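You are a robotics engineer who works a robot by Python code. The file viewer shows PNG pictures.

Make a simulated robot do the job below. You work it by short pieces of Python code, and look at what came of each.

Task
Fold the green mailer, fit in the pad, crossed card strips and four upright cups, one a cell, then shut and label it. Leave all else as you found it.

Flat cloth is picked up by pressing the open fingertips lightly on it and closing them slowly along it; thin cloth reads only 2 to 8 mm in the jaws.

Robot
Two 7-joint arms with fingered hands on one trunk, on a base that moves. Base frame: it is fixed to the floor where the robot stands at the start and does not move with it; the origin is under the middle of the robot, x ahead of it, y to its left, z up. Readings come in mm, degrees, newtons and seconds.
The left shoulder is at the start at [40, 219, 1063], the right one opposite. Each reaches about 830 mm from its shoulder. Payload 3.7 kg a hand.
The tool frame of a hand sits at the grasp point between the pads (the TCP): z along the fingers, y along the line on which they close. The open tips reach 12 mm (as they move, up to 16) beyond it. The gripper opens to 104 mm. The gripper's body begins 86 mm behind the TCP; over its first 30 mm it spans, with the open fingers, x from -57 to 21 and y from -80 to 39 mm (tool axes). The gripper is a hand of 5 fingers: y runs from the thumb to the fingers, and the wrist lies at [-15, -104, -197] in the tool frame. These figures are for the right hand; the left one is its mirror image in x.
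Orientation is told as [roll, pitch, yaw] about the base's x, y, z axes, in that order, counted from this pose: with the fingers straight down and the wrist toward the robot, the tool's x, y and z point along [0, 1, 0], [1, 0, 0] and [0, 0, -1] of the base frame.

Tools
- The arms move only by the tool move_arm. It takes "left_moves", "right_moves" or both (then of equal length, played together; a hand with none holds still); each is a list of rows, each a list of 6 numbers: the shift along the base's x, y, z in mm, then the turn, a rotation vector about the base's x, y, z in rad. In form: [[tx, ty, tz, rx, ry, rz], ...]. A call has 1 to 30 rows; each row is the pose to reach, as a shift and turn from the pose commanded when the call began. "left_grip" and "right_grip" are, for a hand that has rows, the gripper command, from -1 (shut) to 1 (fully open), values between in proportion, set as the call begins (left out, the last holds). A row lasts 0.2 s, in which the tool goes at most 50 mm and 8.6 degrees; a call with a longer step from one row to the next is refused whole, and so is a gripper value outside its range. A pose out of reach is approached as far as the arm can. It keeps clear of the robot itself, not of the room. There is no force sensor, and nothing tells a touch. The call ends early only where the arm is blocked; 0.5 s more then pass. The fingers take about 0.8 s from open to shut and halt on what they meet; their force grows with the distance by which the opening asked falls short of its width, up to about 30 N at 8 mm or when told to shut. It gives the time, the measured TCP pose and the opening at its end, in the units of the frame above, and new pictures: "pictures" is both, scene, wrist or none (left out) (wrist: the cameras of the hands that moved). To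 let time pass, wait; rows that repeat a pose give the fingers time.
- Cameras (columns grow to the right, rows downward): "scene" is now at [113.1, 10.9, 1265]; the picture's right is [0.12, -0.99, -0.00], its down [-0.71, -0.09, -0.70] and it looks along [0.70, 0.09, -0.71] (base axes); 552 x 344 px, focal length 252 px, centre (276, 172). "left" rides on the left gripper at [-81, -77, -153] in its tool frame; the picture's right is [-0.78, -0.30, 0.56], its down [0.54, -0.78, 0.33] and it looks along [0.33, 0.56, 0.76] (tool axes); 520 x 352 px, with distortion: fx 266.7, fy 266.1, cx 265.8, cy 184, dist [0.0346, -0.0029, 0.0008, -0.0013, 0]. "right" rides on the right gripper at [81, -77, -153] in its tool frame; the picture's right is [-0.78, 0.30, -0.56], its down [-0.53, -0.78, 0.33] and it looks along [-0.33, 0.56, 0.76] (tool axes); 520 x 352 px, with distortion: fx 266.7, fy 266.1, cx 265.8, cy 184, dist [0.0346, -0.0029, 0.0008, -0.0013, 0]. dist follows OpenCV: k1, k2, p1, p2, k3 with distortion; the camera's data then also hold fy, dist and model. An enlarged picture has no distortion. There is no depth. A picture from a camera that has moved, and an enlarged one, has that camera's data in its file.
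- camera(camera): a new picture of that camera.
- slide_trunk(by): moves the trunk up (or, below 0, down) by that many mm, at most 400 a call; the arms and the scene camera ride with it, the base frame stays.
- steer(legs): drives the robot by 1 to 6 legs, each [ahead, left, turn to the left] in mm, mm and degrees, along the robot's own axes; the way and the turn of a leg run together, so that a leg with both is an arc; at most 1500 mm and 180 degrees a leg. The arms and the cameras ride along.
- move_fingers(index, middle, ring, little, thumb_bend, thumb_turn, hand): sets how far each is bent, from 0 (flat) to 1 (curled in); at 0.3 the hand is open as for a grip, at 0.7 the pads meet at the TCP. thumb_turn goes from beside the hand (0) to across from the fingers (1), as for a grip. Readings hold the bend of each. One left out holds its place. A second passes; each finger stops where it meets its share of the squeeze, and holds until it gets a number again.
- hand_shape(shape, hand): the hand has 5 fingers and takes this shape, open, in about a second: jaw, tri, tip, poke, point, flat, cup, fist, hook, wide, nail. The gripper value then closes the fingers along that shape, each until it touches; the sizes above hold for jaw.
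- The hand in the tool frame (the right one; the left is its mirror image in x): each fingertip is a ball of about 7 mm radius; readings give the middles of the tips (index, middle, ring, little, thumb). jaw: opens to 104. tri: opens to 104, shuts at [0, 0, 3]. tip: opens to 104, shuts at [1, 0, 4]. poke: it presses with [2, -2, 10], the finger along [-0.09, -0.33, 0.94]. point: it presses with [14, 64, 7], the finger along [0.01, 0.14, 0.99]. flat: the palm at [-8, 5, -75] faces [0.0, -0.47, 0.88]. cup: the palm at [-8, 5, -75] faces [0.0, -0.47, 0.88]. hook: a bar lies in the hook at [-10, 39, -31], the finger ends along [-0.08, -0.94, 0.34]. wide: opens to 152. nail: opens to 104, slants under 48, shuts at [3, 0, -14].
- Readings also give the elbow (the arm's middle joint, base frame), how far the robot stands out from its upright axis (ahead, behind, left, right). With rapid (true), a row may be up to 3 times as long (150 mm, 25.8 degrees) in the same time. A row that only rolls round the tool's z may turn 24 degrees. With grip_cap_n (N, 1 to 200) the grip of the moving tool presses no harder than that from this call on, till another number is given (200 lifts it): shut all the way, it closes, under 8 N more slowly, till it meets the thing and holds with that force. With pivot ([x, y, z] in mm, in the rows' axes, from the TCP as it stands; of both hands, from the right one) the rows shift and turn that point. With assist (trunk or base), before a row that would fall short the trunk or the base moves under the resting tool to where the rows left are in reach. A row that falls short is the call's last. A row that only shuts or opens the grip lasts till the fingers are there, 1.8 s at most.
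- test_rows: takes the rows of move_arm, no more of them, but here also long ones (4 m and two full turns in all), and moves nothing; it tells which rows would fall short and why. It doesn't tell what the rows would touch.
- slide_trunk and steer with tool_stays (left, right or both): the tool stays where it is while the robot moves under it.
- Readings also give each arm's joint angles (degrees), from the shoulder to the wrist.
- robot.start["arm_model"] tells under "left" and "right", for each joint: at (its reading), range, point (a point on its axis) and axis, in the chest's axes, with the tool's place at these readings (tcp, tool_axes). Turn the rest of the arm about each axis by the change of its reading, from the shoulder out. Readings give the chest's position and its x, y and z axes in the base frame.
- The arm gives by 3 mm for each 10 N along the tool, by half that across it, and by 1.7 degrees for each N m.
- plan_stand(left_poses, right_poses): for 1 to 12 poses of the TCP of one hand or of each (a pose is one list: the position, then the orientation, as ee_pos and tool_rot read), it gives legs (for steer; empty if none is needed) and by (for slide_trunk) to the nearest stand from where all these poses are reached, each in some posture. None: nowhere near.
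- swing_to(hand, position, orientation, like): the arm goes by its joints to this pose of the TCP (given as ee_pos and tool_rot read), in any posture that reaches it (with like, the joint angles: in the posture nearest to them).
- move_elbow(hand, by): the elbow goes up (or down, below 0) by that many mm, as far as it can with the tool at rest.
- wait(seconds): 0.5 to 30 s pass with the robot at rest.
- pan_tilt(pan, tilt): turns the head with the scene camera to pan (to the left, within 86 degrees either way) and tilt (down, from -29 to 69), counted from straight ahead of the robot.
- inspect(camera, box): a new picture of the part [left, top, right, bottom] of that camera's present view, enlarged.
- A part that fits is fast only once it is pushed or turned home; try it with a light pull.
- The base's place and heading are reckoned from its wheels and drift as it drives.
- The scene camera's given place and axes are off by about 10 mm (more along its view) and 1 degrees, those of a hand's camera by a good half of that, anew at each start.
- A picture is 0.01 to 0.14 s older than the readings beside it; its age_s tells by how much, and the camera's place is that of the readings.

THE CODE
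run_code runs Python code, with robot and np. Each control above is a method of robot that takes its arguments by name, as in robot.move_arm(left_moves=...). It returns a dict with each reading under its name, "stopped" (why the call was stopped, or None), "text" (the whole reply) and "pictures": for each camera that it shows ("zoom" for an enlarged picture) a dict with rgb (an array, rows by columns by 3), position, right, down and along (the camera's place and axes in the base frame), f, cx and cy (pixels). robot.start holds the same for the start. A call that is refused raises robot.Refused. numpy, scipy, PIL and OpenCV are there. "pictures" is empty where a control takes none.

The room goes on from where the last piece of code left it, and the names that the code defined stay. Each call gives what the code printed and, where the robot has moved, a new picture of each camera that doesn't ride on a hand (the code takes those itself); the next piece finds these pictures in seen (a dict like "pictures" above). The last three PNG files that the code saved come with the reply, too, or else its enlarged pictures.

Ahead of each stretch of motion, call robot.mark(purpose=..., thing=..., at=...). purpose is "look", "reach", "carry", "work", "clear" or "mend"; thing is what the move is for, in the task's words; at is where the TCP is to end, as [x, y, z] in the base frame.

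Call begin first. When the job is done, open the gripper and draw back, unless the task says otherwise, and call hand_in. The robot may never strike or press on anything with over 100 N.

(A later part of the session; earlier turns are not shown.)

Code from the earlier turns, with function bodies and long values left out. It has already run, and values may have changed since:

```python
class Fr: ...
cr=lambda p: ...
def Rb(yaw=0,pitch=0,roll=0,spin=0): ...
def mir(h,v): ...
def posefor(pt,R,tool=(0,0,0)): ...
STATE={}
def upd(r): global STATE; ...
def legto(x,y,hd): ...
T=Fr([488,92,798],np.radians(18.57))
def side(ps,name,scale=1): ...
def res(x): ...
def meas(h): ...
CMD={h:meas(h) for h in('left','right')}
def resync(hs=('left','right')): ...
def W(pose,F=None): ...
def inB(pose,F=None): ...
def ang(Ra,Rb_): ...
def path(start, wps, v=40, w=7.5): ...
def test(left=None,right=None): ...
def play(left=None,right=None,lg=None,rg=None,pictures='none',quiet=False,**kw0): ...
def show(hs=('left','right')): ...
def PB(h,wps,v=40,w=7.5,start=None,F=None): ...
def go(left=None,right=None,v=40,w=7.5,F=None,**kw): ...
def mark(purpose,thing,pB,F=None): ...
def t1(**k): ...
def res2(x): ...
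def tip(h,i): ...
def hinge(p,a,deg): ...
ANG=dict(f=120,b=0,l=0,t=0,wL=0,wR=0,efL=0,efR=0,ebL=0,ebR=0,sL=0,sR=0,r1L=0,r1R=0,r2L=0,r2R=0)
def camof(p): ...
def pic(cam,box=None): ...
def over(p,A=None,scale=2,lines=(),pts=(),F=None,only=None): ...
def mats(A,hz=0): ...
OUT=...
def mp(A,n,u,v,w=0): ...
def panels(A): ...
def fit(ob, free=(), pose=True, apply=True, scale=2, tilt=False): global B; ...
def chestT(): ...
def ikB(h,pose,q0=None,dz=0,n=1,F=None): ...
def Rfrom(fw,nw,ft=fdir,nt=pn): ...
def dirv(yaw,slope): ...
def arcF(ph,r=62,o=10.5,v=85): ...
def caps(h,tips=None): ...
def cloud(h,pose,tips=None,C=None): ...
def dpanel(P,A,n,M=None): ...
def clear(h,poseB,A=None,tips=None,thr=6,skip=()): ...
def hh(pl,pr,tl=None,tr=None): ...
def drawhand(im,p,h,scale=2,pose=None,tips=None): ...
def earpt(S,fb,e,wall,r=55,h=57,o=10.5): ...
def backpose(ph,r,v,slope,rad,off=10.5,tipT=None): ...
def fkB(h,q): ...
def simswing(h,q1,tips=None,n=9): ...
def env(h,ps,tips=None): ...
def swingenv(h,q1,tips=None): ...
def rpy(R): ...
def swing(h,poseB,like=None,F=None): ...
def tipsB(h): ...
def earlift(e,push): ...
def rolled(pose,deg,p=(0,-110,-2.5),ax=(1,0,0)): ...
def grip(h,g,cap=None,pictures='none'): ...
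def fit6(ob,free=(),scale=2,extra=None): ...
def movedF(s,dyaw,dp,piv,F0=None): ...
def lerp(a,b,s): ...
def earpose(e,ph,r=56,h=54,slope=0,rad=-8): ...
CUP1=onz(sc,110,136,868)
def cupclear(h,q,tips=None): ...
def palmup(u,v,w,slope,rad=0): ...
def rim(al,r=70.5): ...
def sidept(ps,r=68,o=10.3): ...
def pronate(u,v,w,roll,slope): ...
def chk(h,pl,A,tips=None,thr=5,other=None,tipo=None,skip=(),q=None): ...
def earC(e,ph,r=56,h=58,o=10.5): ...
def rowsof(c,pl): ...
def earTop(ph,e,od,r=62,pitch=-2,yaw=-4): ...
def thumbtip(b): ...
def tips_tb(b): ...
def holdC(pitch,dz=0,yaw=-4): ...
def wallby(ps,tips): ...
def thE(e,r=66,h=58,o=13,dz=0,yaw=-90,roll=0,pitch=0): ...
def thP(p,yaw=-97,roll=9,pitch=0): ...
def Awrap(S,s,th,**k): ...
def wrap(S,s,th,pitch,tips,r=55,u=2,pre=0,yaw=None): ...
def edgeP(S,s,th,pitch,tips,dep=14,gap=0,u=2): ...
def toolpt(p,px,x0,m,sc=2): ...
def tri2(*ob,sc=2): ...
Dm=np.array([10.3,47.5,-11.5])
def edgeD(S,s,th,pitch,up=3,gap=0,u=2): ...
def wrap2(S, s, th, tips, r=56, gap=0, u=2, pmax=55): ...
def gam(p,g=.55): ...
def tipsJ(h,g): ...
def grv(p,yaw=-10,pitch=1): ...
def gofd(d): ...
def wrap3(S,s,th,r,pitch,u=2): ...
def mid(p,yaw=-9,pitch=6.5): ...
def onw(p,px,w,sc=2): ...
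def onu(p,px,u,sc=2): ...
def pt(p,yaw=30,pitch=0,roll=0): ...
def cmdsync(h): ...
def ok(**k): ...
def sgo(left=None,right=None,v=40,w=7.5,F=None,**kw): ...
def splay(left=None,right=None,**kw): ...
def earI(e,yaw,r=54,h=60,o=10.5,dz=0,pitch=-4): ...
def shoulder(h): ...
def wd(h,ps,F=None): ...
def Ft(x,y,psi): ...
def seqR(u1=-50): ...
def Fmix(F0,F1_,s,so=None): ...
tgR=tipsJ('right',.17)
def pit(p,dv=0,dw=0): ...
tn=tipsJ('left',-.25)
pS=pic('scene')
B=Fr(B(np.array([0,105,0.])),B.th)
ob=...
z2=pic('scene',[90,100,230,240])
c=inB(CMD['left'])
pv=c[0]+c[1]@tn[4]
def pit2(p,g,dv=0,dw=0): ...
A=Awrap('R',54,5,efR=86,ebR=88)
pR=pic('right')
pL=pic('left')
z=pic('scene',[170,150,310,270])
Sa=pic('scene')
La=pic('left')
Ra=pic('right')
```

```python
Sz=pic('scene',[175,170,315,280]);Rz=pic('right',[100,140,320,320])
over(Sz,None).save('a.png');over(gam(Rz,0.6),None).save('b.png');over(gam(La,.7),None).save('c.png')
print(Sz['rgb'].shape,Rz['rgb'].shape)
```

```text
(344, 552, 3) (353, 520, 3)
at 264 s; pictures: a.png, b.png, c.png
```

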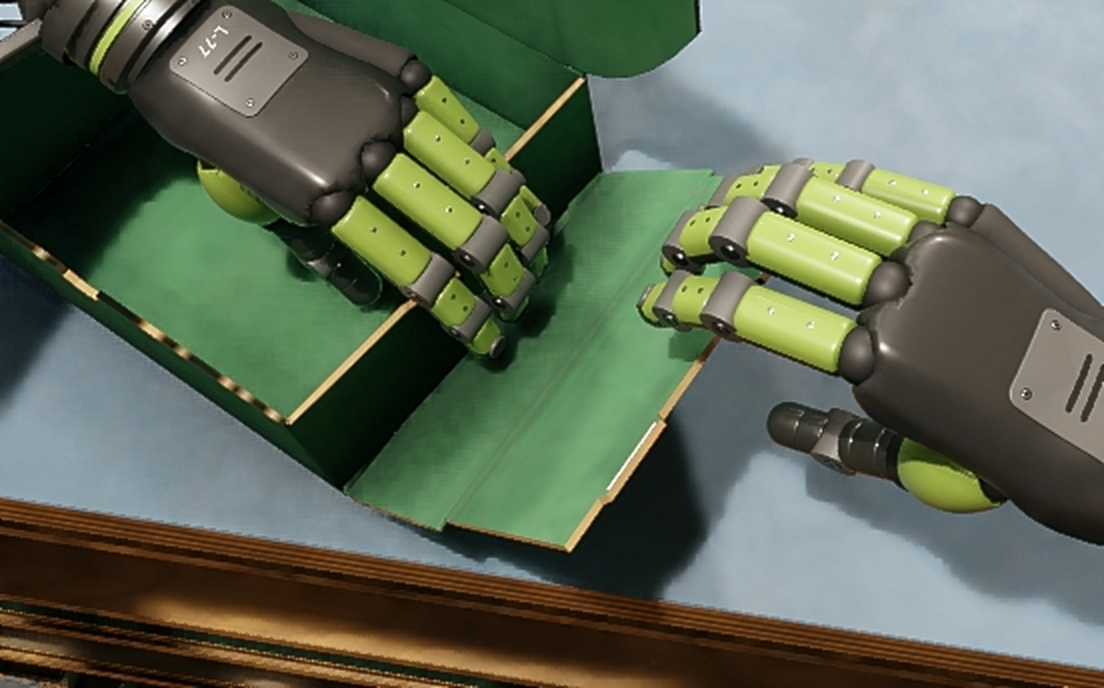

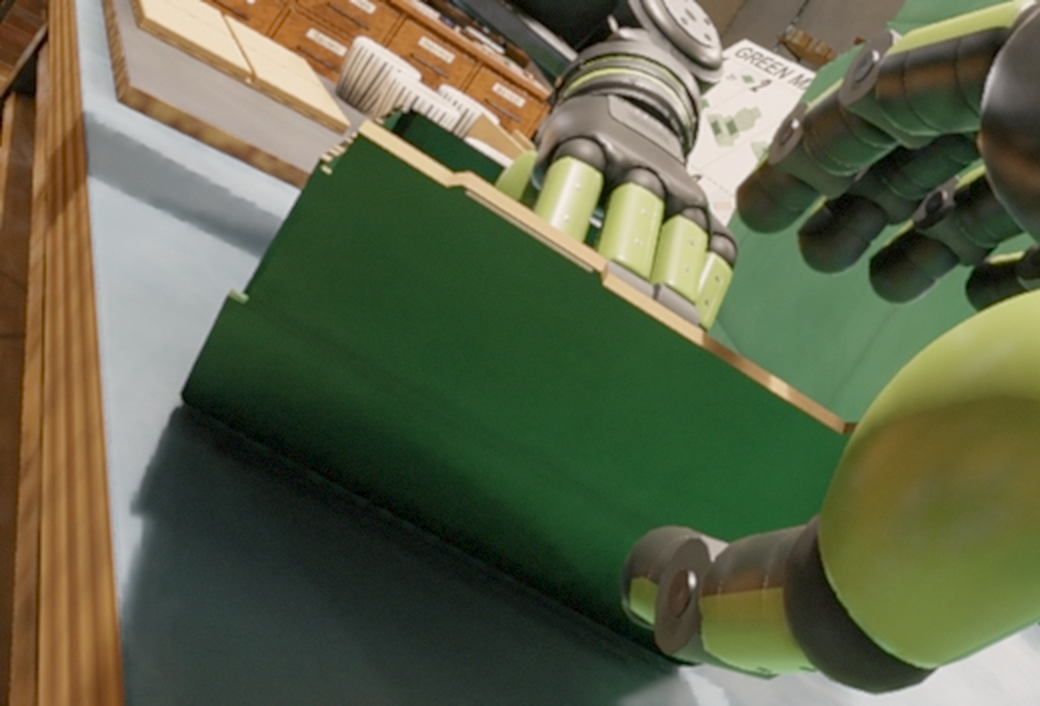

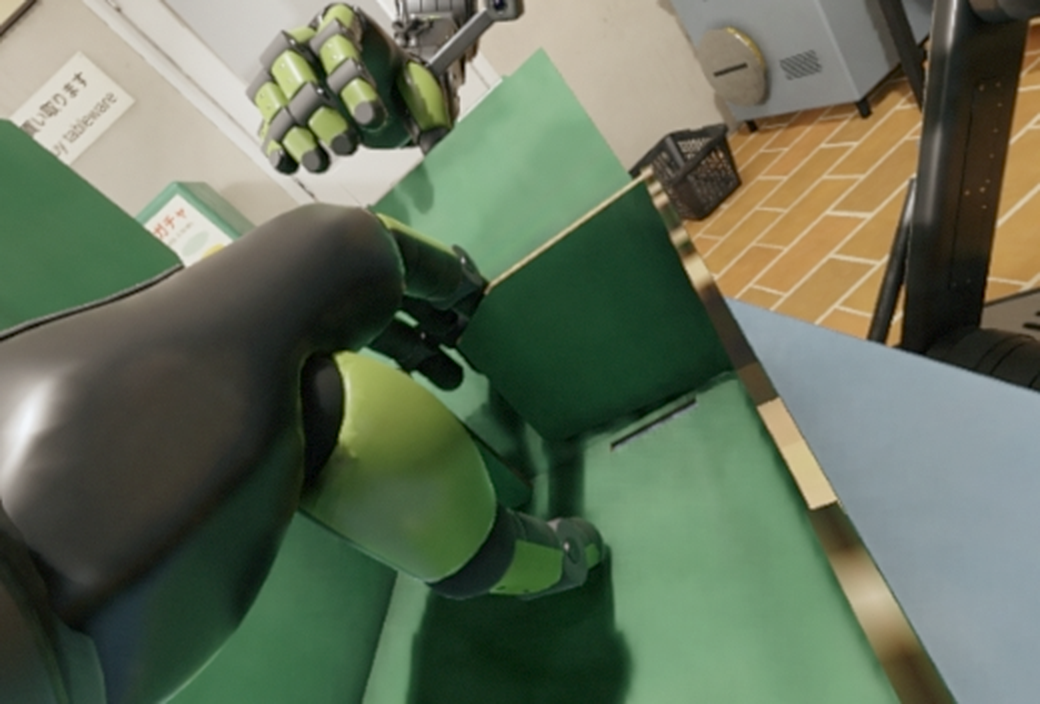

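```python
ob=[(Sz,'sideR',(-87.5,-106.5),(345,490)),(Sz,'sideR',(-87.5,-185.5),(442,529)),(Sz,'inR',(-80,-267.7),(568,547)),(Sz,'sideR',(87.5,-106.5),(601,172)),(Sz,'sideR',(87.5,-185.5),(713,170)),(Sz,'front',(-164.3,-105),(287,422)),(Sz,'back',(165,-105),(583,76)),
(Rz,'inR',(-80,-267.7),(366,124)),(Rz,'sideR',(-87.5,-185.5),(232,291)),(Rz,'sideR',(-87.5,-106.5,-2),(182,397)),(La,'inR',(-80,-267.7),(541,47)),(La,'efR',(-158.7,-161.6),(485,291)),(La,'efR',(-146,-186),(458,345)),(La,'base',(-63,-101),(696,400)),(La,'base',(-28.5,-101),(612,446))]
fit(ob,free=('sR','r2R','f','b','efR'))
over(Sz,ANG).save('a.png');over(gam(Rz,0.6),ANG).save('b.png');over(gam(La,.7),ANG).save('c.png')
print(tipsB('left').round(),tipsB('right').round(), inB(CMD['left'])[0], inB(CMD['right'])[0])
print(mp(ANG,'inR',0,-268.5))
```

```text
shift [2.9 9.3] turn -0.41 {'sR': np.float64(41.3), 'r2R': np.float64(0.2), 'f': np.float64(88.3), 'b': np.float64(90.8), 'efR': np.float64(79.9)} res [5.  3.  2.2 1.2 1.5 1.  0.9 1.1 0.5 0.8 2.4 1.5 1.1 3.  2.5]
[[ -20. -129.   45.]
 [  -3. -129.   45.]
 [  13. -126.   49.]
 [  27. -120.   61.]
 [ -17.  -58.   10.]] [[ -10. -209.  139.]
 [   9. -208.  139.]
 [  24. -209.  143.]
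 [  41. -217.  150.]
 [   1. -252.   78.]] [-15.86 -87.83  25.66] [   0.95 -234.05  111.21]
[   0.   -225.03  110.34]
at 264 s; pictures: a.png, b.png, c.png
```

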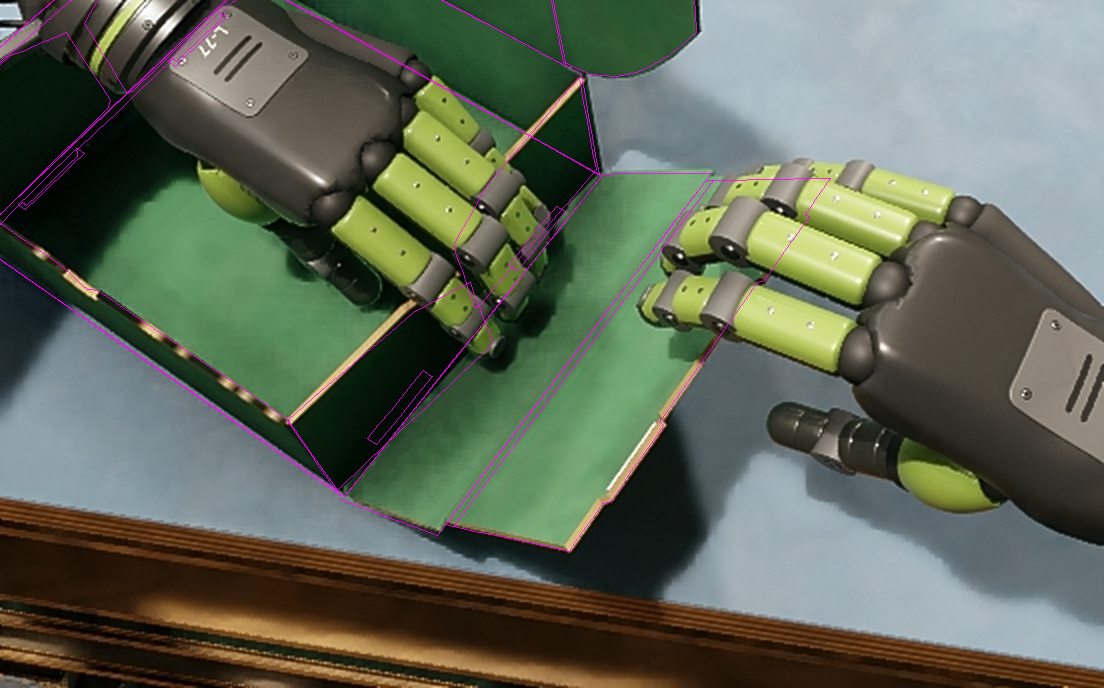

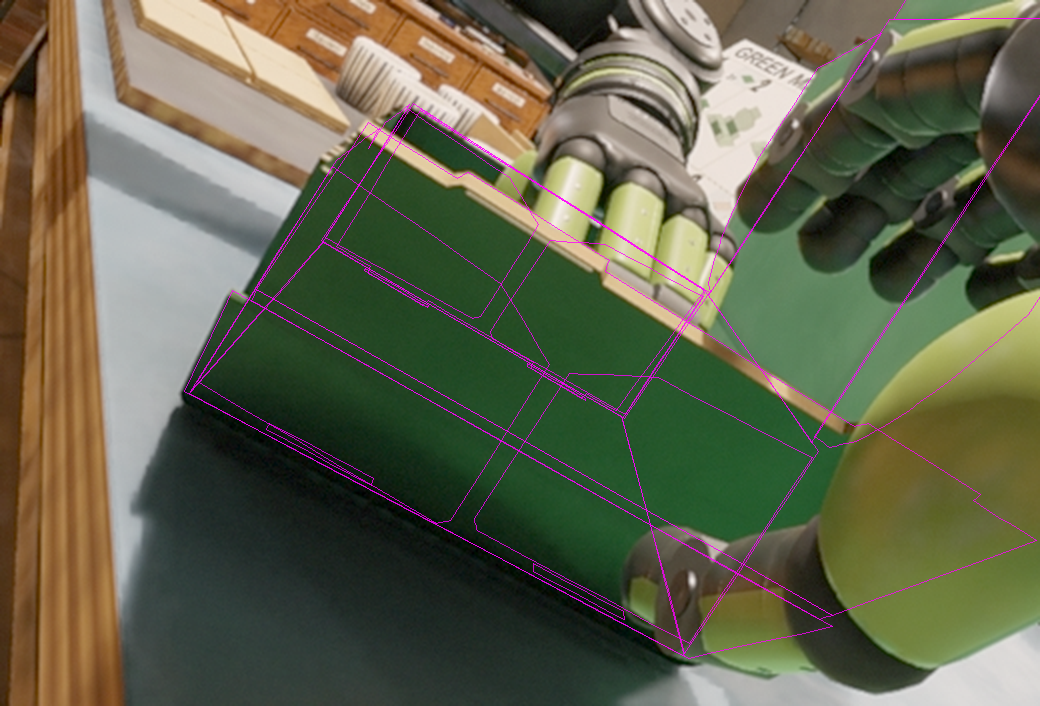

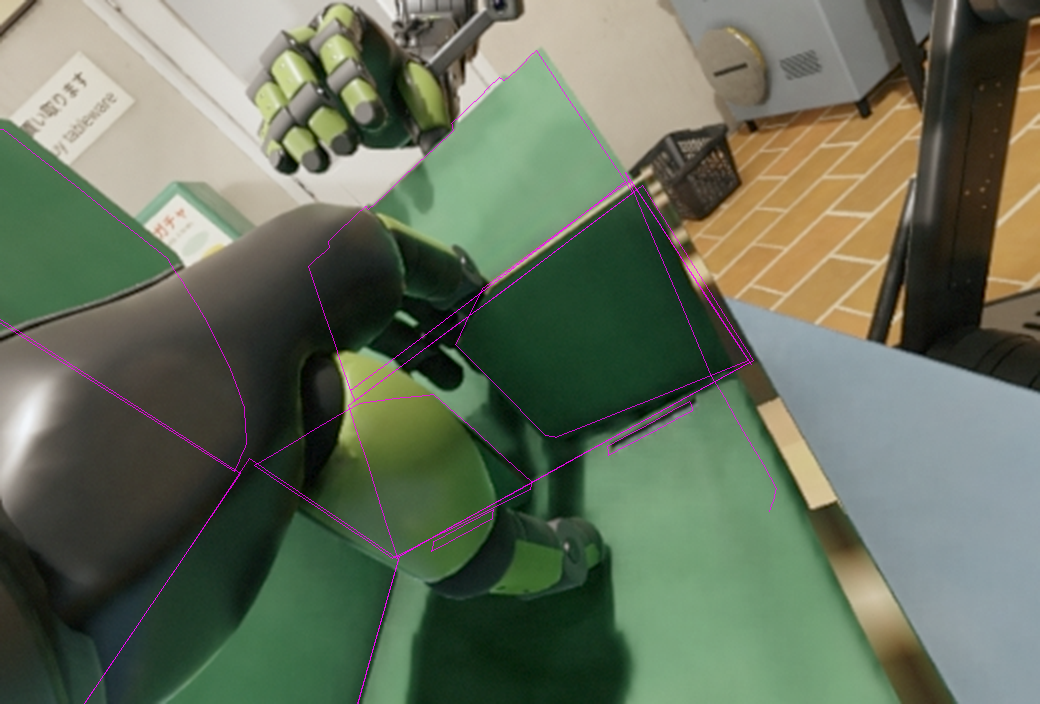

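```python
ANG.update(ebR=84,efR=82)
tl=tipsJ('left',-.25)
for yaw in(-88,-75,-60):
  for p in (0,8,16):
    for v in (35,43):
        ps=posefor([-11,v,6],Rb(yaw,p));q,e=ikB('left',ps)
        print(yaw,p,v,clear('left',ps,Awrap('R',90,100),tl,12,skip=('base',)),q.round(),round(e),round(wd('left',ps)),cupclear('left',ps,tl))
print(STATE.keys())
```

```text
-88 0 35 ['table-f0 12', 'table-f1 12', 'table-t0 -3', 'table-t1 -3', 'table-t2 1', 'table-t4 -2'] [  40.   42.  -40.   66.   90.  -95. -103.] 0 532 113
-88 0 43 ['efL-th 10', 'inL-t4 7', 'inL-th 5', 'table-f0 12', 'table-f1 12', 'table-t0 -3', 'table-t1 -3', 'table-t2 1', 'table-t4 -2'] [  41.   41.  -40.   64.   89.  -96. -104.] 0 537 108
-88 8 35 ['sideL-wrist 11', 'rollL-wrist 9', 'inL-th 9', 'inL-wrist 12', 'table-t0 1', 'table-t1 1', 'table-t2 5', 'table-t4 -6', 'table-th 6'] [  42.   39.  -38.   57.   94.  -99. -109.] 0 556 85
-88 8 43 ['efL-t4 11', 'efL-th 7', 'sideL-th 9', 'sideL-wrist 12', 'rollL-th 5', 'rollL-wrist 10', 'inL-t4 6', 'inL-th 1', 'table-t0 1', 'table-t1 1', 'table-t2 5', 'table-t4 -6', 'table-th 6'] [  43.   39.  -38.   54.   94. -100. -111.] 0 561 80
-88 16 35 ['efL-th 7', 'sideL-palm 10', 'sideL-th 9', 'sideL-wrist 3', 'rollL-palm 7', 'rollL-th 3', 'rollL-wrist 2', 'inL-palm 8', 'inL-th 0', 'inL-wrist 7', 'table-t0 5', 'table-t1 4', 'table-t2 8', 'table-t4 -9', 'table-th 1'] [  45.   36.  -38.   45.   98. -104. -116.] 0 579 55
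-88 16 43 ['efL-t4 11', 'efL-th -1', 'ebL-th 9', 'sideL-palm 8', 'sideL-th 1', 'sideL-wrist 6', 'rollL-palm 5', 'rollL-th -5', 'rollL-wrist 6', 'inL-palm 6', 'inL-t4 5', 'inL-th -8', 'inL-wrist 11', 'table-t0 5', 'table-t1 4', 'table-t2 8', 'table-t4 -9', 'table-th 1'] [  47.   36.  -38.   41.   97. -105. -118.] 0 585 52
-75 0 35 ['table-f0 12', 'table-f1 12', 'table-t0 -3', 'table-t1 -3', 'table-t2 1', 'table-t4 -2'] [ 36.  45. -36.  72.  91. -88. -91.] 0 517 113
-75 0 43 ['inL-t4 9', 'inL-th 6', 'table-f0 12', 'table-f1 12', 'table-t0 -3', 'table-t1 -3', 'table-t2 1', 'table-t4 -2'] [ 36.  45. -36.  70.  91. -88. -93.] 0 522 108
-75 8 35 ['sideL-wrist 11', 'rollL-wrist 9', 'inL-th 11', 'inL-wrist 12', 'table-t0 1', 'table-t1 1', 'table-t2 5', 'table-t4 -6', 'table-th 6'] [ 36.  43. -34.  65.  97. -91. -98.] 0 537 85
-75 8 43 ['efL-th 9', 'sideL-th 11', 'sideL-wrist 12', 'rollL-th 7', 'rollL-wrist 10', 'inL-t4 7', 'inL-th 3', 'table-t0 1', 'table-t1 1', 'table-t2 5', 'table-t4 -6', 'table-th 6'] [ 37.  43. -34.  62.  97. -91. -99.] 0 542 80
-75 16 35 ['efL-th 9', 'efL-wrist 10', 'sideL-palm 10', 'sideL-th 11', 'sideL-wrist 3', 'rollL-palm 6', 'rollL-th 5', 'rollL-wrist 2', 'inL-palm 8', 'inL-th 3', 'inL-wrist 7', 'table-t0 5', 'table-t1 4', 'table-t2 8', 'table-t4 -9', 'table-th 1'] [  37.   41.  -32.   56.  102.  -95. -104.] 0 558 56
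-75 16 43 ['efL-th 1', 'sideL-palm 8', 'sideL-th 3', 'sideL-wrist 7', 'rollL-palm 5', 'rollL-th -3', 'rollL-wrist 6', 'inL-palm 7', 'inL-t4 7', 'inL-th -5', 'inL-wrist 12', 'table-t0 5', 'table-t1 4', 'table-t2 8', 'table-t4 -9', 'table-th 1'] [  38.   41.  -32.   53.  102.  -96. -106.] 0 564 53
-60 0 35 ['table-f0 12', 'table-f1 12', 'table-t0 -3', 'table-t1 -3', 'table-t2 1', 'table-t4 -2'] [ 30.  48. -33.  79.  91. -78. -78.] 0 496 119
-60 0 43 ['inL-th 11', 'table-f0 12', 'table-f1 12', 'table-t0 -3', 'table-t1 -3', 'table-t2 1', 'table-t4 -2'] [ 31.  48. -33.  77.  91. -78. -79.] 0 502 114
-60 8 35 ['sideL-wrist 11', 'rollL-wrist 9', 'inL-wrist 11', 'table-t0 1', 'table-t1 1', 'table-t2 5', 'table-t4 -6', 'table-th 6'] [ 28.  47. -29.  74.  98. -79. -85.] 0 511 95
-60 8 43 ['sideL-wrist 11', 'rollL-wrist 9', 'inL-t4 12', 'inL-th 8', 'table-t0 1', 'table-t1 1', 'table-t2 5', 'table-t4 -6', 'table-th 6'] [ 29.  47. -29.  72.  98. -80. -86.] 0 517 90
-60 16 35 ['efL-wrist 6', 'sideL-palm 9', 'sideL-wrist 1', 'rollL-palm 5', 'rollL-th 11', 'rollL-wrist -0', 'inL-palm 7', 'inL-th 9', 'inL-wrist 4', 'table-t0 5', 'table-t1 4', 'table-t2 8', 'table-t4 -9', 'table-th 1'] [ 27.  46. -26.  68. 105. -81. -92.] 0 529 70
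-60 16 43 ['efL-th 7', 'efL-wrist 9', 'sideL-palm 7', 'sideL-th 9', 'sideL-wrist 4', 'rollL-palm 4', 'rollL-th 3', 'rollL-wrist 3', 'inL-palm 6', 'inL-t4 11', 'inL-th 1', 'inL-wrist 8', 'table-t0 5', 'table-t1 4', 'table-t2 8', 'table-t4 -9', 'table-th 1'] [ 28.  45. -26.  65. 105. -82. -93.] 0 535 66
dict_keys(['stopped', 'text', 'clock', 'left_ee_pos', 'left_tool_rot', 'left_opening', 'left_shape', 'left_bend', 'left_fingertips', 'left_joint angles', 'left_elbow', 'right_ee_pos', 'right_tool_rot', 'right_opening', 'right_shape', 'right_bend', 'right_fingertips', 'right_joint angles', 'right_elbow', "left joints allow a turn about the tool's z of", 'trunk travel left (down, up)', 'robot x, y, heading', 'stands out', 'chest position', 'chest axes', 'head pan, tilt', 'pictures'])
at 264 s; pictures: none, as the robot has not moved
```

```python
mark('clear','right ears of the mailer',[-16,-88,28])
r=upd(robot.move_fingers(index=.34,middle=.34,ring=.34,little=.32,hand='left'))
show();print(tipsB('left').round())
Sz=pic('scene',[175,170,315,280]);La=pic('left')
over(Sz,ANG).save('a.png');over(gam(La,.7),ANG).save('c.png')
```

```text
left tcpB [-14.9 -89.7  29.8] err [ 1.  -1.9  4.2] ang 0.5 open 78.9 bend [0.34, 0.34, 0.34, 0.33, 0.42, 0.99] q [ 30  37 -33  73 109 -96 -98]
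right tcpB [  -0.5 -233.8  110.7] err [-1.5  0.3 -0.5] ang 0.5 open 60.9 bend [0.47, 0.46, 0.46, 0.47, 0.46, 0.99] q [ 24  43 -68 115   4   9  34]
[[ -19. -140.   51.]
 [  -2. -140.   51.]
 [  15. -137.   55.]
 [  29. -128.   70.]
 [ -17.  -55.    9.]]
at 265 s; pictures: scene, a.png, c.png
```

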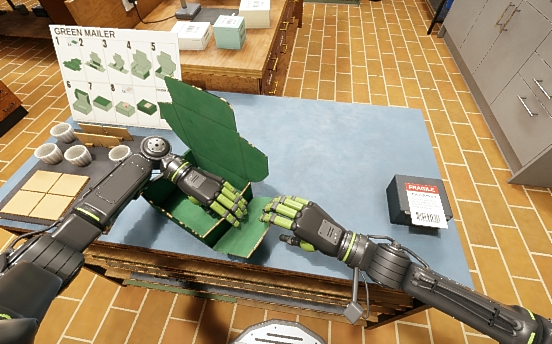

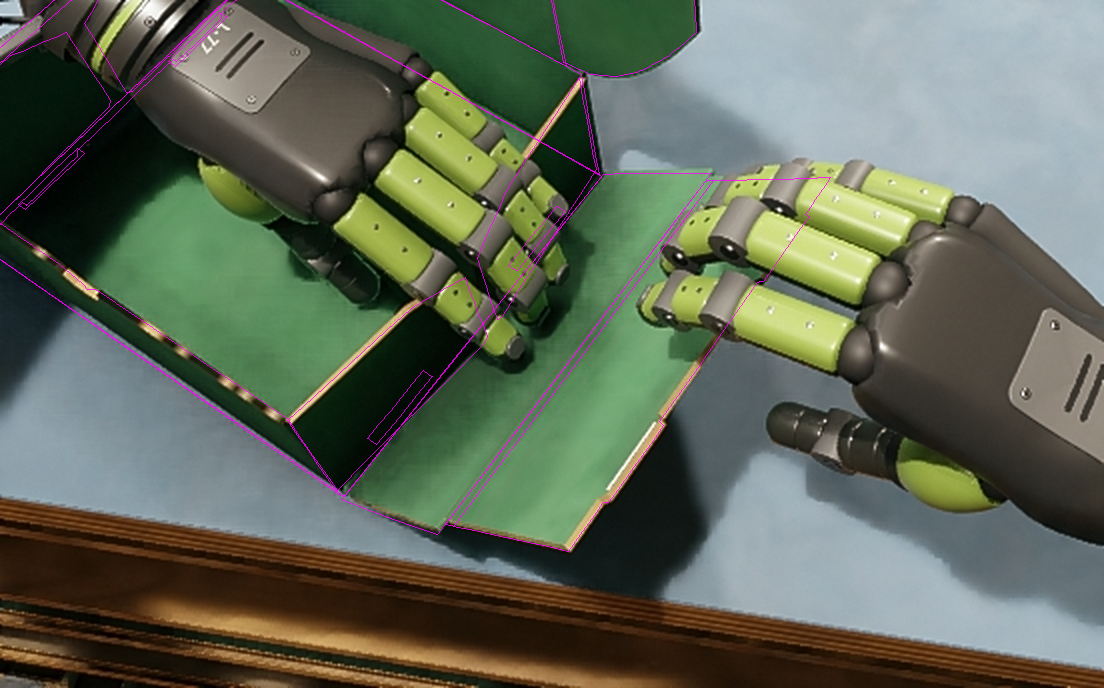

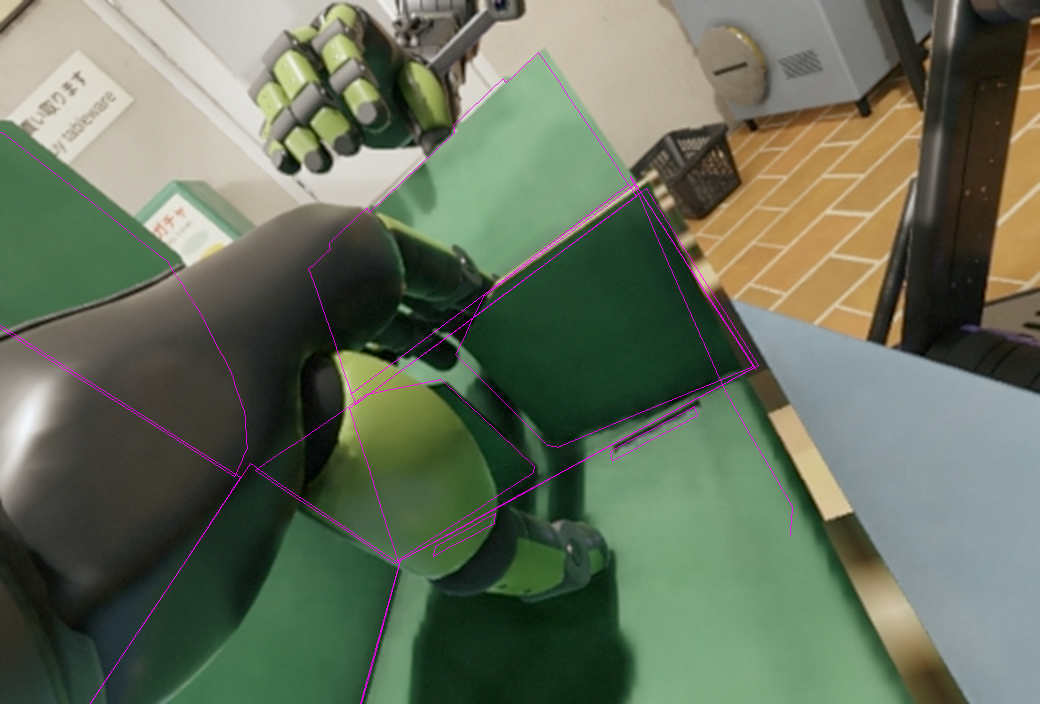

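```python
A0=dict(ANG)
for a in [(41,4,40,4,10),(41,4,40,4,0),(50,14,42,4,-1)]:
    ps=edgeD('R',*a);print(a,ps[0].round(),(ps[0]+tgR@ps[1].T).round()[[1,4]],clear('right',ps,Awrap('R',a[0],a[1]),tgR,5))
for a in [(41,4,40,56,),(50,12,43,58),(60,22,46,59),(74,27,51,58),(86,31,54,57)]:
    ps,ex=wrap('R',a[0],a[1],a[2],tgR,a[3]);print(a,ex,ps[0].round(),(ps[0]+tgR@ps[1].T).round()[[1,4]],clear('right',ps,Awrap('R',a[0],a[1]),tgR,5),round(wd('right',ps)),ikB('right',ps))
print(inB(CMD['right'])[1].round(2),Rb(90,54).round(2))
```

```text
(41, 4, 40, 4, 10) [  -8. -271.   58.] [[   2. -239.   79.]
 [  -8. -298.   31.]] []
(41, 4, 40, 4, 0) [  -8. -262.   62.] [[   2. -230.   83.]
 [  -8. -289.   36.]] ['inR-f1 5']
(50, 14, 42, 4, -1) [  -8. -229.   86.] [[   2. -198.  108.]
 [  -8. -255.   59.]] ['inR-f1 4', 'inR-f2 5', 'inR-t1 5']
(41, 4, 40, 56) 11.5 [  -9. -255.   61.] [[   2. -224.   82.]
 [  -9. -283.   34.]] ['inR-f0 2', 'inR-f1 -0', 'inR-f2 1', 'inR-t1 3', 'inR-t2 3'] 345 (array([ 22.24,  44.18, -70.98, 119.03,   2.71,  -8.44,  32.94]), np.float64(0.0019085247429166557))
(50, 12, 43, 58) 3.5 [  -9. -228.   89.] [[   2. -198.  111.]
 [  -9. -254.   61.]] ['inR-f0 2', 'inR-f1 -0', 'inR-f2 1', 'inR-t0 2', 'inR-t1 1', 'inR-t2 2'] 342 (array([ 24.52,  40.5 , -70.27, 119.59,   3.31, -10.6 ,  33.5 ]), np.float64(0.0032407395079517448))
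(60, 22, 46, 59) 1.5 [  -9. -195.  107.] [[   2. -166.  131.]
 [  -9. -219.   78.]] ['inR-f1 5', 'inR-t0 0', 'inR-t1 -0', 'inR-t2 1'] 353 (array([ 26.28,  34.9 , -69.61, 117.17,   3.28, -11.52,  33.5 ]), np.float64(0.004870184041000151))
(74, 27, 51, 58) 2.0 [  -9. -154.  114.] [[   2. -127.  141.]
 [  -9. -176.   83.]] ['inR-t0 1', 'inR-t1 -0', 'inR-t2 3'] 382 (array([ 25.21,  27.3 , -67.44, 110.37,   1.9 ,  -7.37,  31.74]), np.float64(0.009527334560604585))
(86, 31, 54, 57) 2.0 [  -9. -119.  112.] [[   2.  -94.  140.]
 [  -9. -139.   80.]] ['inR-t0 1', 'inR-t1 -0', 'inR-t2 4'] 411 (array([ 25.03,  20.74, -66.47, 103.06,   0.79,  -3.51,  30.33]), np.float64(0.05328373978789178))
[[-1.   -0.05 -0.07]
 [-0.09  0.59  0.81]
 [ 0.    0.81 -0.59]] [[-1.    0.    0.  ]
 [ 0.    0.59  0.81]
 [ 0.    0.81 -0.59]]
at 265 s; pictures: none, as the robot has not moved
```

```python
tl0=np.array(STATE['left_fingertips'])
Lw=[([-15,-87,40],Rb(-88,27),16),([-15,-80,65],Rb(-88,26),30),([-14,-62,88],Rb(-88,21),40),([-13,-15,88],Rb(-88,13),45)]
Rw=[([0,-262,110],Rb(93,52),30),([-4,-287,92],Rb(91,46),35),([-8,-286,62],Rb(90,41),35),edgeD('R',41,4,40,4,10)+(20,)]
pl=PB('left',Lw);pr=PB('right',Rw)
chk('left',pl,ANG,tl0,6,skip=('base',));chk('right',pr,ANG,tgR,8);
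pl2=PB('left',[([-11,20,62],Rb(-88,5),40),([-11,36,30],Rb(-88,0),30),([-11,37,15],Rb(-88,0),14),([-11,37,5],Rb(-88,0),6)],start=pl[-1])
chk('left',pl2,ANG,tl,8,skip=('base',));
```

```text
0 [-15. -87.  40.] 0 ['efR-f0 2', 'efR-t0 4']  120
left 4 end q [  40.   44.  -34.   76.  103. -102.  -93.]
right 4 end q [ 20.  47. -70. 120.   3.  -6.  32.]
3 [-11.  37.  15.] 0 ['table-t0 6', 'table-t1 6', 'table-t4 7']  119
4 [-11.  37.   8.] 0 ['table-t0 -0', 'table-t1 -1', 'table-t2 3', 'table-t4 1']  114
5 [-11.  37.   5.] 0 ['table-t0 -4', 'table-t1 -4', 'table-t2 -0', 'table-t4 -3']  111
left 6 end q [  41.   42.  -40.   65.   90.  -95. -104.]
at 265 s; pictures: none, as the robot has not moved
```

```python
mark('reach','base of the mailer (hold) and right side flap',[-11,37,10])
Lw=[([-15,-87,40],Rb(-88,27),10),([-15,-80,65],Rb(-88,26),22),([-14,-62,88],Rb(-88,21),35),([-13,-15,88],Rb(-88,13),40)]
Rw=[([0,-262,110],Rb(93,52),22),([-4,-287,92],Rb(91,46),28),([-8,-286,62],Rb(90,41),28),edgeD('R',41,4,40,4,12)+(16,)]
sgo(left=Lw,right=Rw)
Sz=pic('scene',[150,150,330,290]);La=pic('left');Ra=pic('right')
over(Sz,ANG).save('a.png');over(gam(La,.7),ANG).save('b.png');over(gam(Ra,.7),ANG).save('c.png')
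```

```text
left tcpB [-13.  -16.4  88. ] err [ 0.  -1.4  0. ] ang 0.5 open 92.1 bend [0.34, 0.34, 0.34, 0.33, 0.38, 0.98] q [  40   45  -34   77  104 -101  -92]
right tcpB [  -8.3 -273.7   56.5] err [ 0.  -1.2 -0.3] ang 0.2 open 60.9 bend [0.47, 0.46, 0.46, 0.47, 0.46, 0.99] q [ 20  48 -69 121   4  -6  31]
at 267 s; pictures: scene, a.png, b.png, c.png
```

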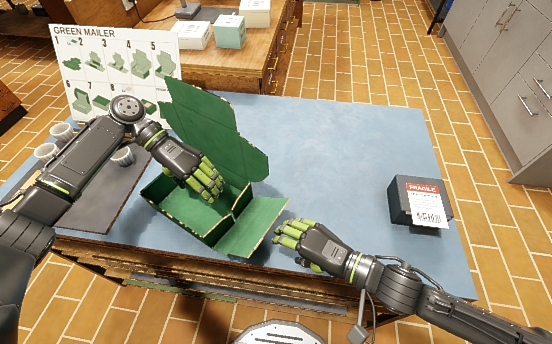

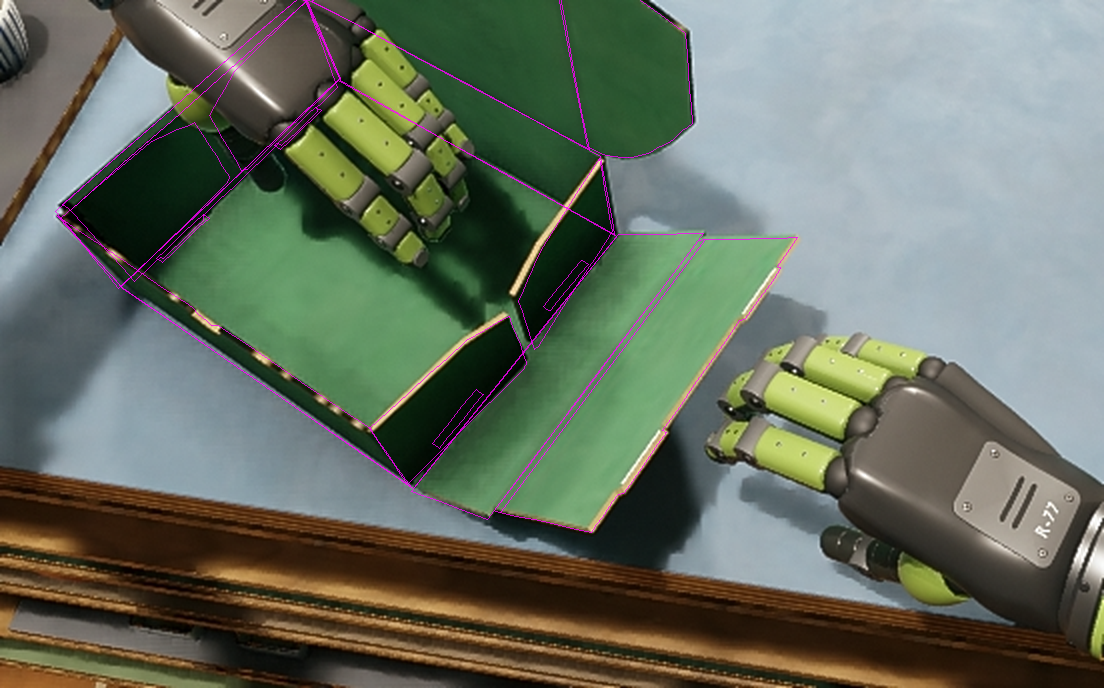

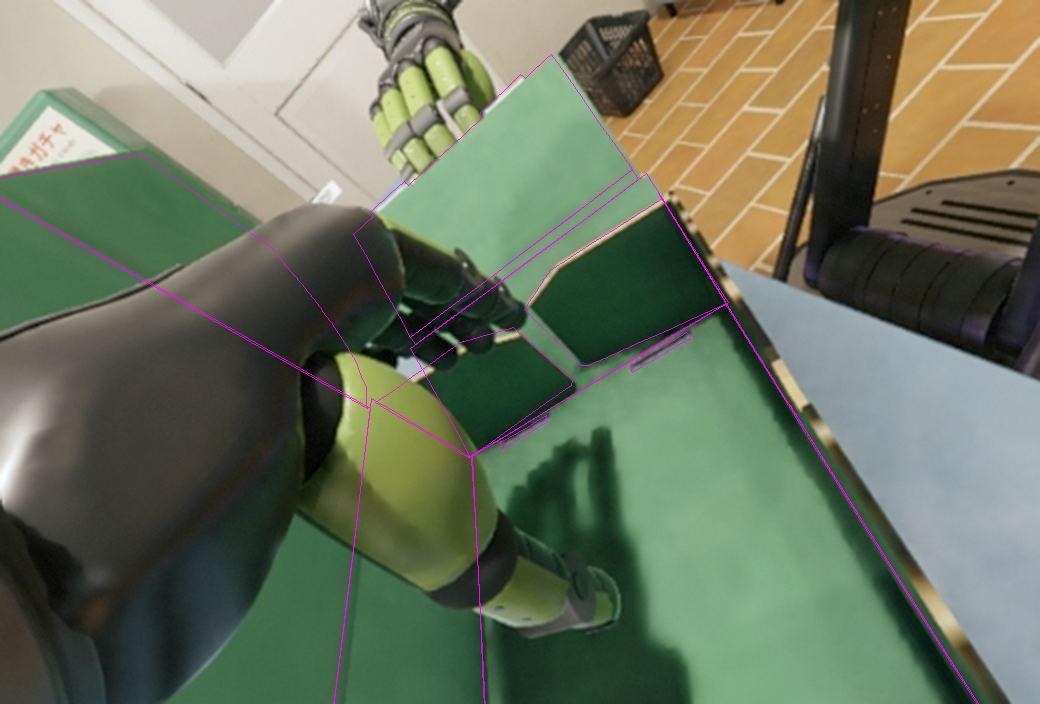

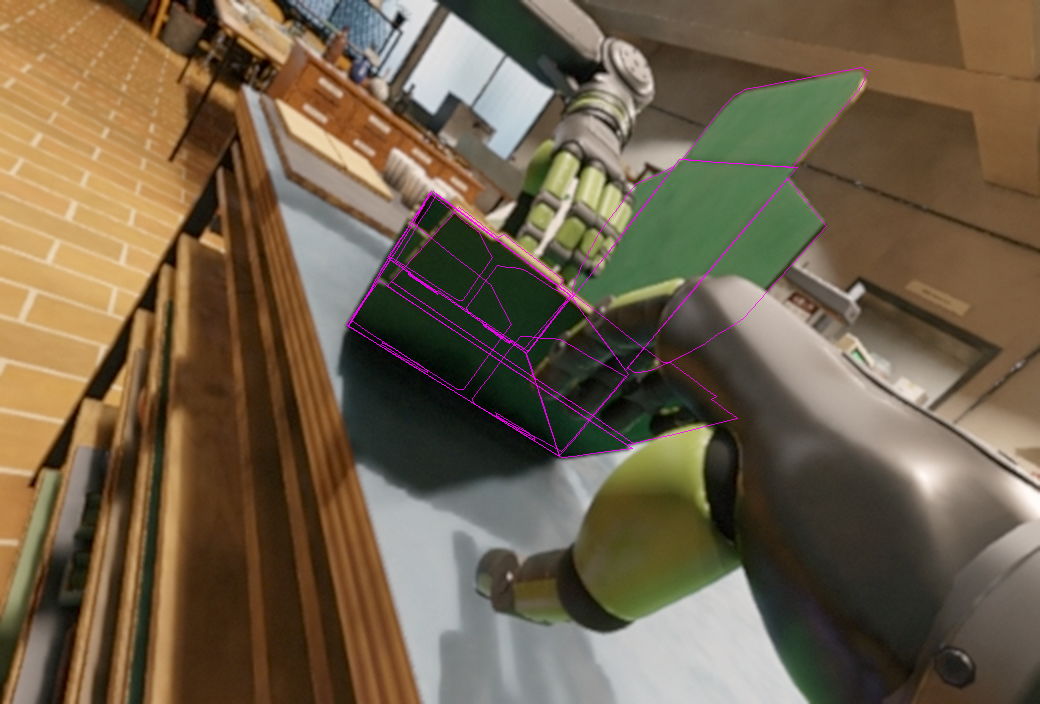

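```python
sgo(left=[([-11,20,66],Rb(-88,5),28),([-11,36,34],Rb(-88,0),24),([-11,37,16],Rb(-88,0),12),([-11,37,4.5],Rb(-88,0),6)],lg=-.25)
mark('work','right side wall of the mailer (fold up)',[-9,-119,112])
off=np.array([0,0,-2.])
def o3(ps,sp,d=(0,0,-2)): return (ps[0]+np.array(d,float),ps[1],sp)
Rw=[o3(edgeD('R',41,4,40,4,0),12),o3(wrap('R',50,13,43,tgR,58)[0],14),o3(wrap('R',60,22,46,tgR,59)[0],16),o3(wrap('R',74,27,51,tgR,58)[0],16),o3(wrap('R',86,31,54,tgR,57)[0],14)]
sgo(right=Rw)
ANG.update(sR=86,r1R=15,r2R=15,efR=90,ebR=90)
Sz=pic('scene',[150,150,330,290]);La=pic('left');Ra=pic('right')
over(Sz,ANG).save('a.png');over(gam(La,.7),ANG).save('b.png');over(gam(Ra,.7),ANG).save('c.png');show()
```

```text
left tcpB [-9.6 36.1 11.9] err [ 1.4 -0.9  7.4] ang 0.3 open 36.5 bend [0.58, 0.56, 0.55, 0.55, 0.57, 1.0] q [  40   42  -39   68   90  -96 -102]
right tcpB [  -9.9 -118.8  109.4] err [-1.2  0.4 -0.6] ang 0.2 open 60.9 bend [0.48, 0.47, 0.46, 0.47, 0.46, 0.99] q [ 24  21 -66 103   2  -4  29]
left tcpB [-10.1  36.5  12.7] err [ 0.9 -0.5  8.2] ang 0.5 open 38.3 bend [0.55, 0.55, 0.55, 0.55, 0.55, 1.0] q [  40   42  -39   68   90  -96 -102]
right tcpB [  -9.9 -118.8  109.4] err [-1.2  0.4 -0.6] ang 0.2 open 60.9 bend [0.48, 0.47, 0.46, 0.47, 0.46, 0.99] q [ 24  21 -66 103   2  -4  29]
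at 271 s; pictures: scene, a.png, b.png, c.png
```

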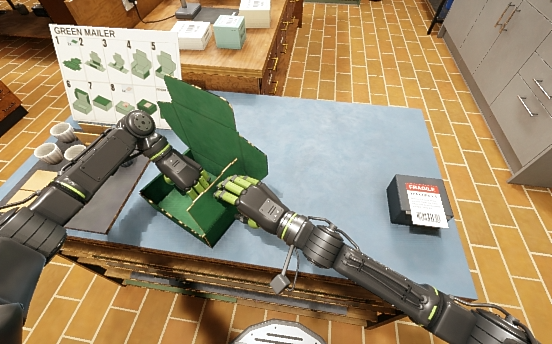

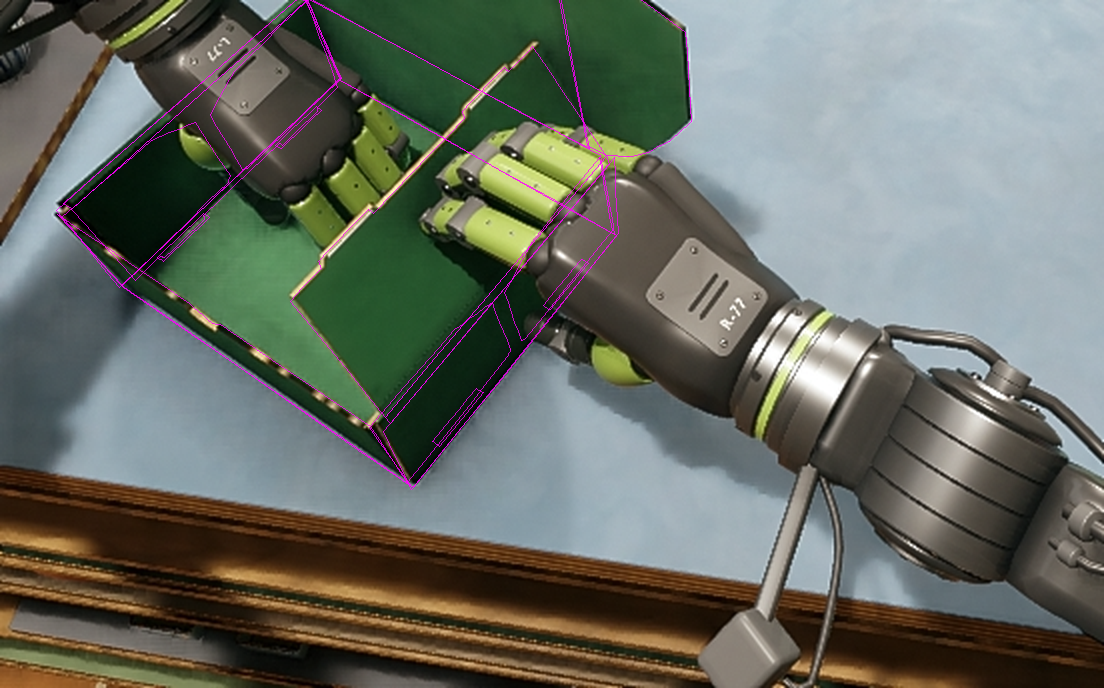

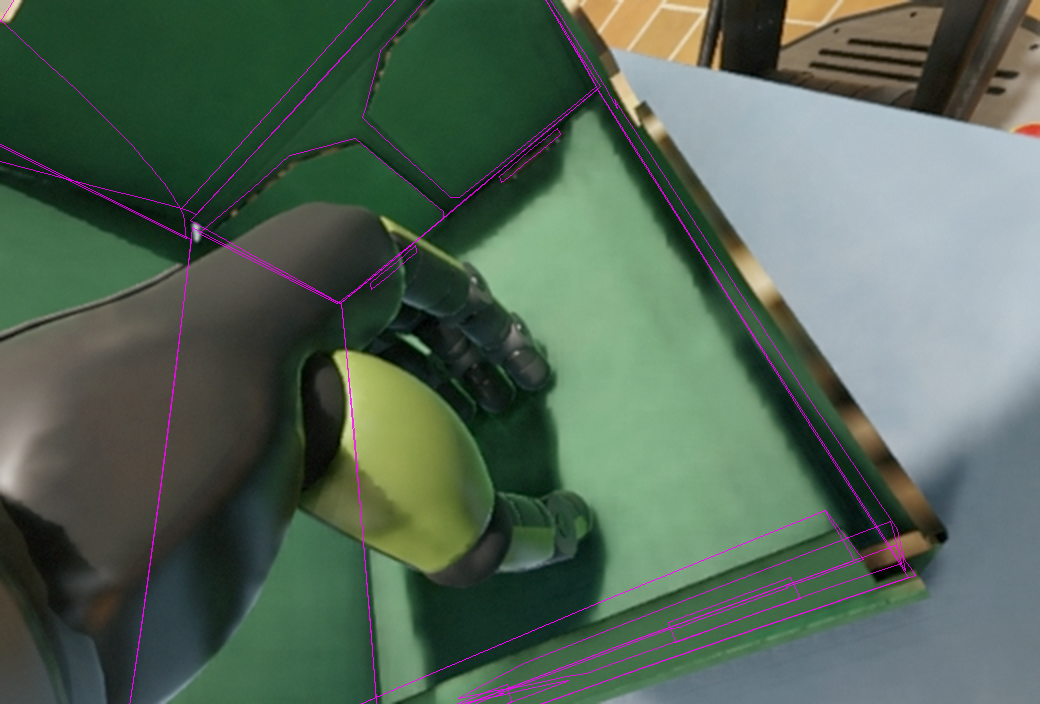

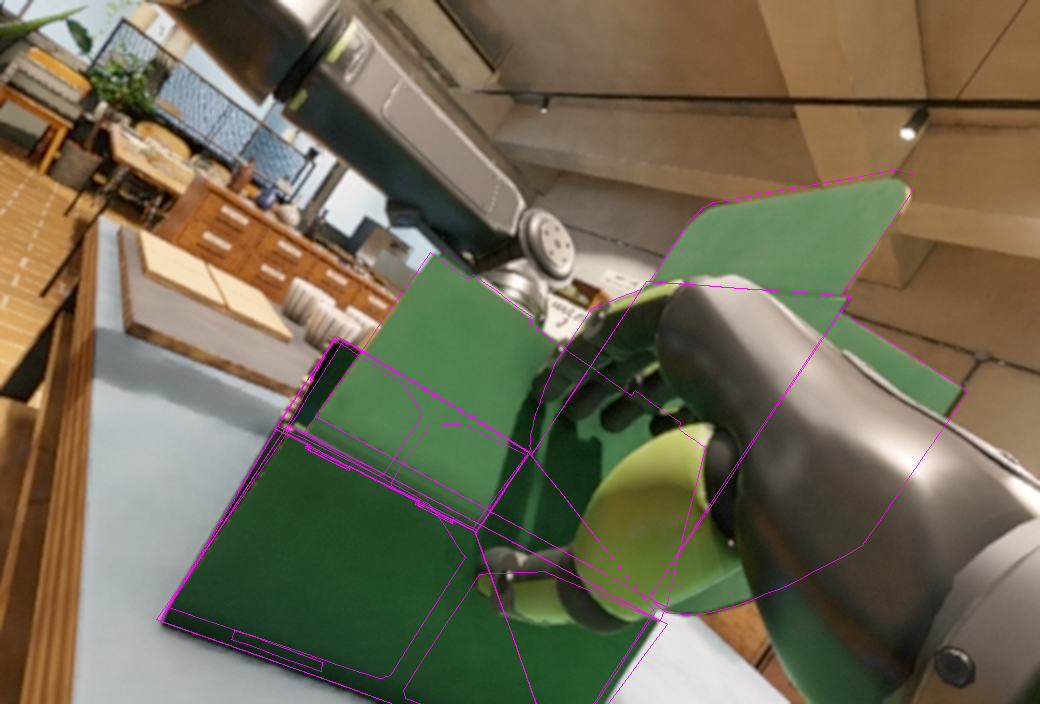

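```python
seq=[(88,45,56,52),(89,60,56,47),(90,75,56,40),(90,90,56,30),(90,105,56,25),(90,120,57,21),(90,130,58,18)]
tlc=np.array(STATE['left_fingertips']);pL=inB(meas('left'))
W2=[]
for s,th,r_,pm in seq:
    ps,p,t,gap=wrap2('R',s,th,tgR,r_,0,2,pm);A=Awrap('R',s,th);W2.append(ps)
    print(s,th,ps[0].round(),p,t.round(),round(gap,1),clear('right',ps,A,tgR,3),clear('left',pL,A,tlc,15,skip=('base','inL','rollL','sideL','efL','ebL')),hh(pL,ps,tlc,tgR),round(wd('right',ps)))
W3=[]
for a in [(88,144,55,16),(89,157,53,11),(90,168,52,6)]:
    ps,g,t=wrap3('R',*a);W3.append((ps,g));A=Awrap('R',a[0],a[1]);print(a,ps[0].round(),g,t.round(),clear('right',ps,A,tipsJ('right',g),3),hh(pL,ps,tlc,tipsJ('right',g)),round(wd('right',ps)))
print(ok(right=PB('right',W2+[w[0] for w in W3])))
```

```text
88 45 [  -9. -102.  105.] 52.0 [  -9. -124.   74.] 4.9 ['inR-t0 0', 'inR-t1 -0'] ['table-t0 3', 'table-t1 4', 'table-t2 7', 'table-t4 4'] palm-t1 73 421
89 60 [ -9. -92.  99.] 43.5 [  -9. -118.   71.] 0.3 ['sideR-t4 0', 'inR-t0 0', 'inR-t1 -0'] ['table-t0 3', 'table-t1 4', 'table-t2 7', 'table-t4 4'] palm-t1 55 419
90 75 [ -9. -85.  92.] 31.5 [  -9. -116.   69.] 0.2 ['sideR-t4 -0', 'inR-t0 0', 'inR-t1 -0'] ['table-t0 3', 'table-t1 4', 'table-t2 7', 'table-t4 4'] f1-t1 41 419
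90 90 [ -9. -82.  82.] 23.0 [  -9. -116.   65.] 0.1 ['efR-t4 3', 'sideR-t4 -0', 'inR-t0 0', 'inR-t1 -0'] ['table-t0 3', 'table-t1 4', 'table-t2 7', 'table-t4 4'] f1-t1 32 429
90 105 [ -9. -82.  68.] 20.5 [  -9. -116.   53.] 0.1 ['efR-t4 3', 'sideR-t4 -0', 'inR-t0 -0', 'inR-t1 -0'] ['inR-f1 14', 'table-t0 3', 'table-t1 4', 'table-t2 7', 'table-t4 4'] f1-t1 27 437
90 120 [ -9. -84.  52.] 21.0 [  -9. -118.   36.] 1.8 ['sideR-t4 2', 'inR-t0 -0', 'inR-t1 -0', 'inR-t2 3'] ['table-t0 3', 'table-t1 4', 'table-t2 7', 'table-t4 4'] f1-t1 25 443
90 130 [ -9. -87.  44.] 18.0 [  -9. -123.   30.] 6.3 ['inR-t0 -0', 'inR-t1 -0', 'inR-t2 3'] ['table-t0 3', 'table-t1 4', 'table-t2 7', 'table-t4 4'] f1-t1 26 446
(88, 144, 55, 16) [ -9. -90.  40.] -0.18 [  -9. -118.   29.] ['sideR-t4 0', 'inR-t0 -0', 'inR-t1 -0', 'inR-t2 2'] f1-f1 36 447
(89, 157, 53, 11) [ -9. -95.  35.] -0.4 [  -9. -117.   28.] ['sideR-t4 -0', 'inR-t0 -0', 'inR-t1 -0', 'inR-t2 2'] f1-f1 39 452
(90, 168, 52, 6) [ -9. -98.  33.] -0.58 [  -9. -117.   28.] ['sideR-t4 0', 'inR-t0 -0', 'inR-t1 -0', 'inR-t2 1'] f1-f1 41 458
True
at 271 s; pictures: scene
```

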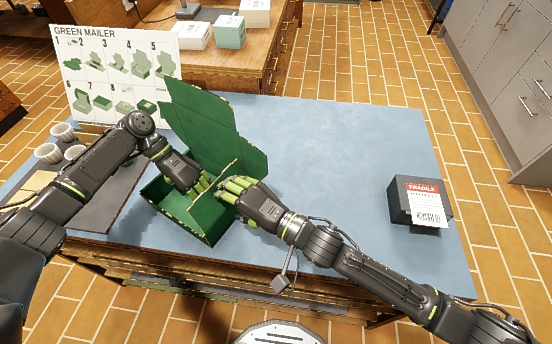

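```python
mark('work','right inner wall of the mailer (fold in)',[-9,-87,42])
sgo(right=[o3(p,11,(0.5,0,-2.5)) for p in W2[:4]],w=5)
ANG.update(sR=90,r1R=45,r2R=45)
Sz=pic('scene',[150,150,330,290]);La=pic('left');Ra=pic('right')
over(Sz,ANG).save('a.png');over(gam(La,.7),ANG).save('b.png');over(gam(Ra,.7),ANG).save('c.png');show()
```

```text
right tcpB [ -8.  -80.6  80. ] err [0.3 1.8 0.4] ang 0.5 open 63.4 bend [0.46, 0.45, 0.46, 0.47, 0.46, 0.99] q [ 52  12 -84  98  25 -37  33]
left tcpB [-9.7 34.6 12.3] err [ 1.3 -2.4  7.8] ang 0.5 open 40.7 bend [0.55, 0.55, 0.55, 0.55, 0.54, 1.0] q [  40   42  -39   68   90  -95 -102]
right tcpB [ -8.  -80.6  80. ] err [0.3 1.8 0.4] ang 0.5 open 63.4 bend [0.46, 0.45, 0.46, 0.47, 0.46, 0.99] q [ 52  12 -84  98  25 -37  33]
at 273 s; pictures: scene, a.png, b.png, c.png
```

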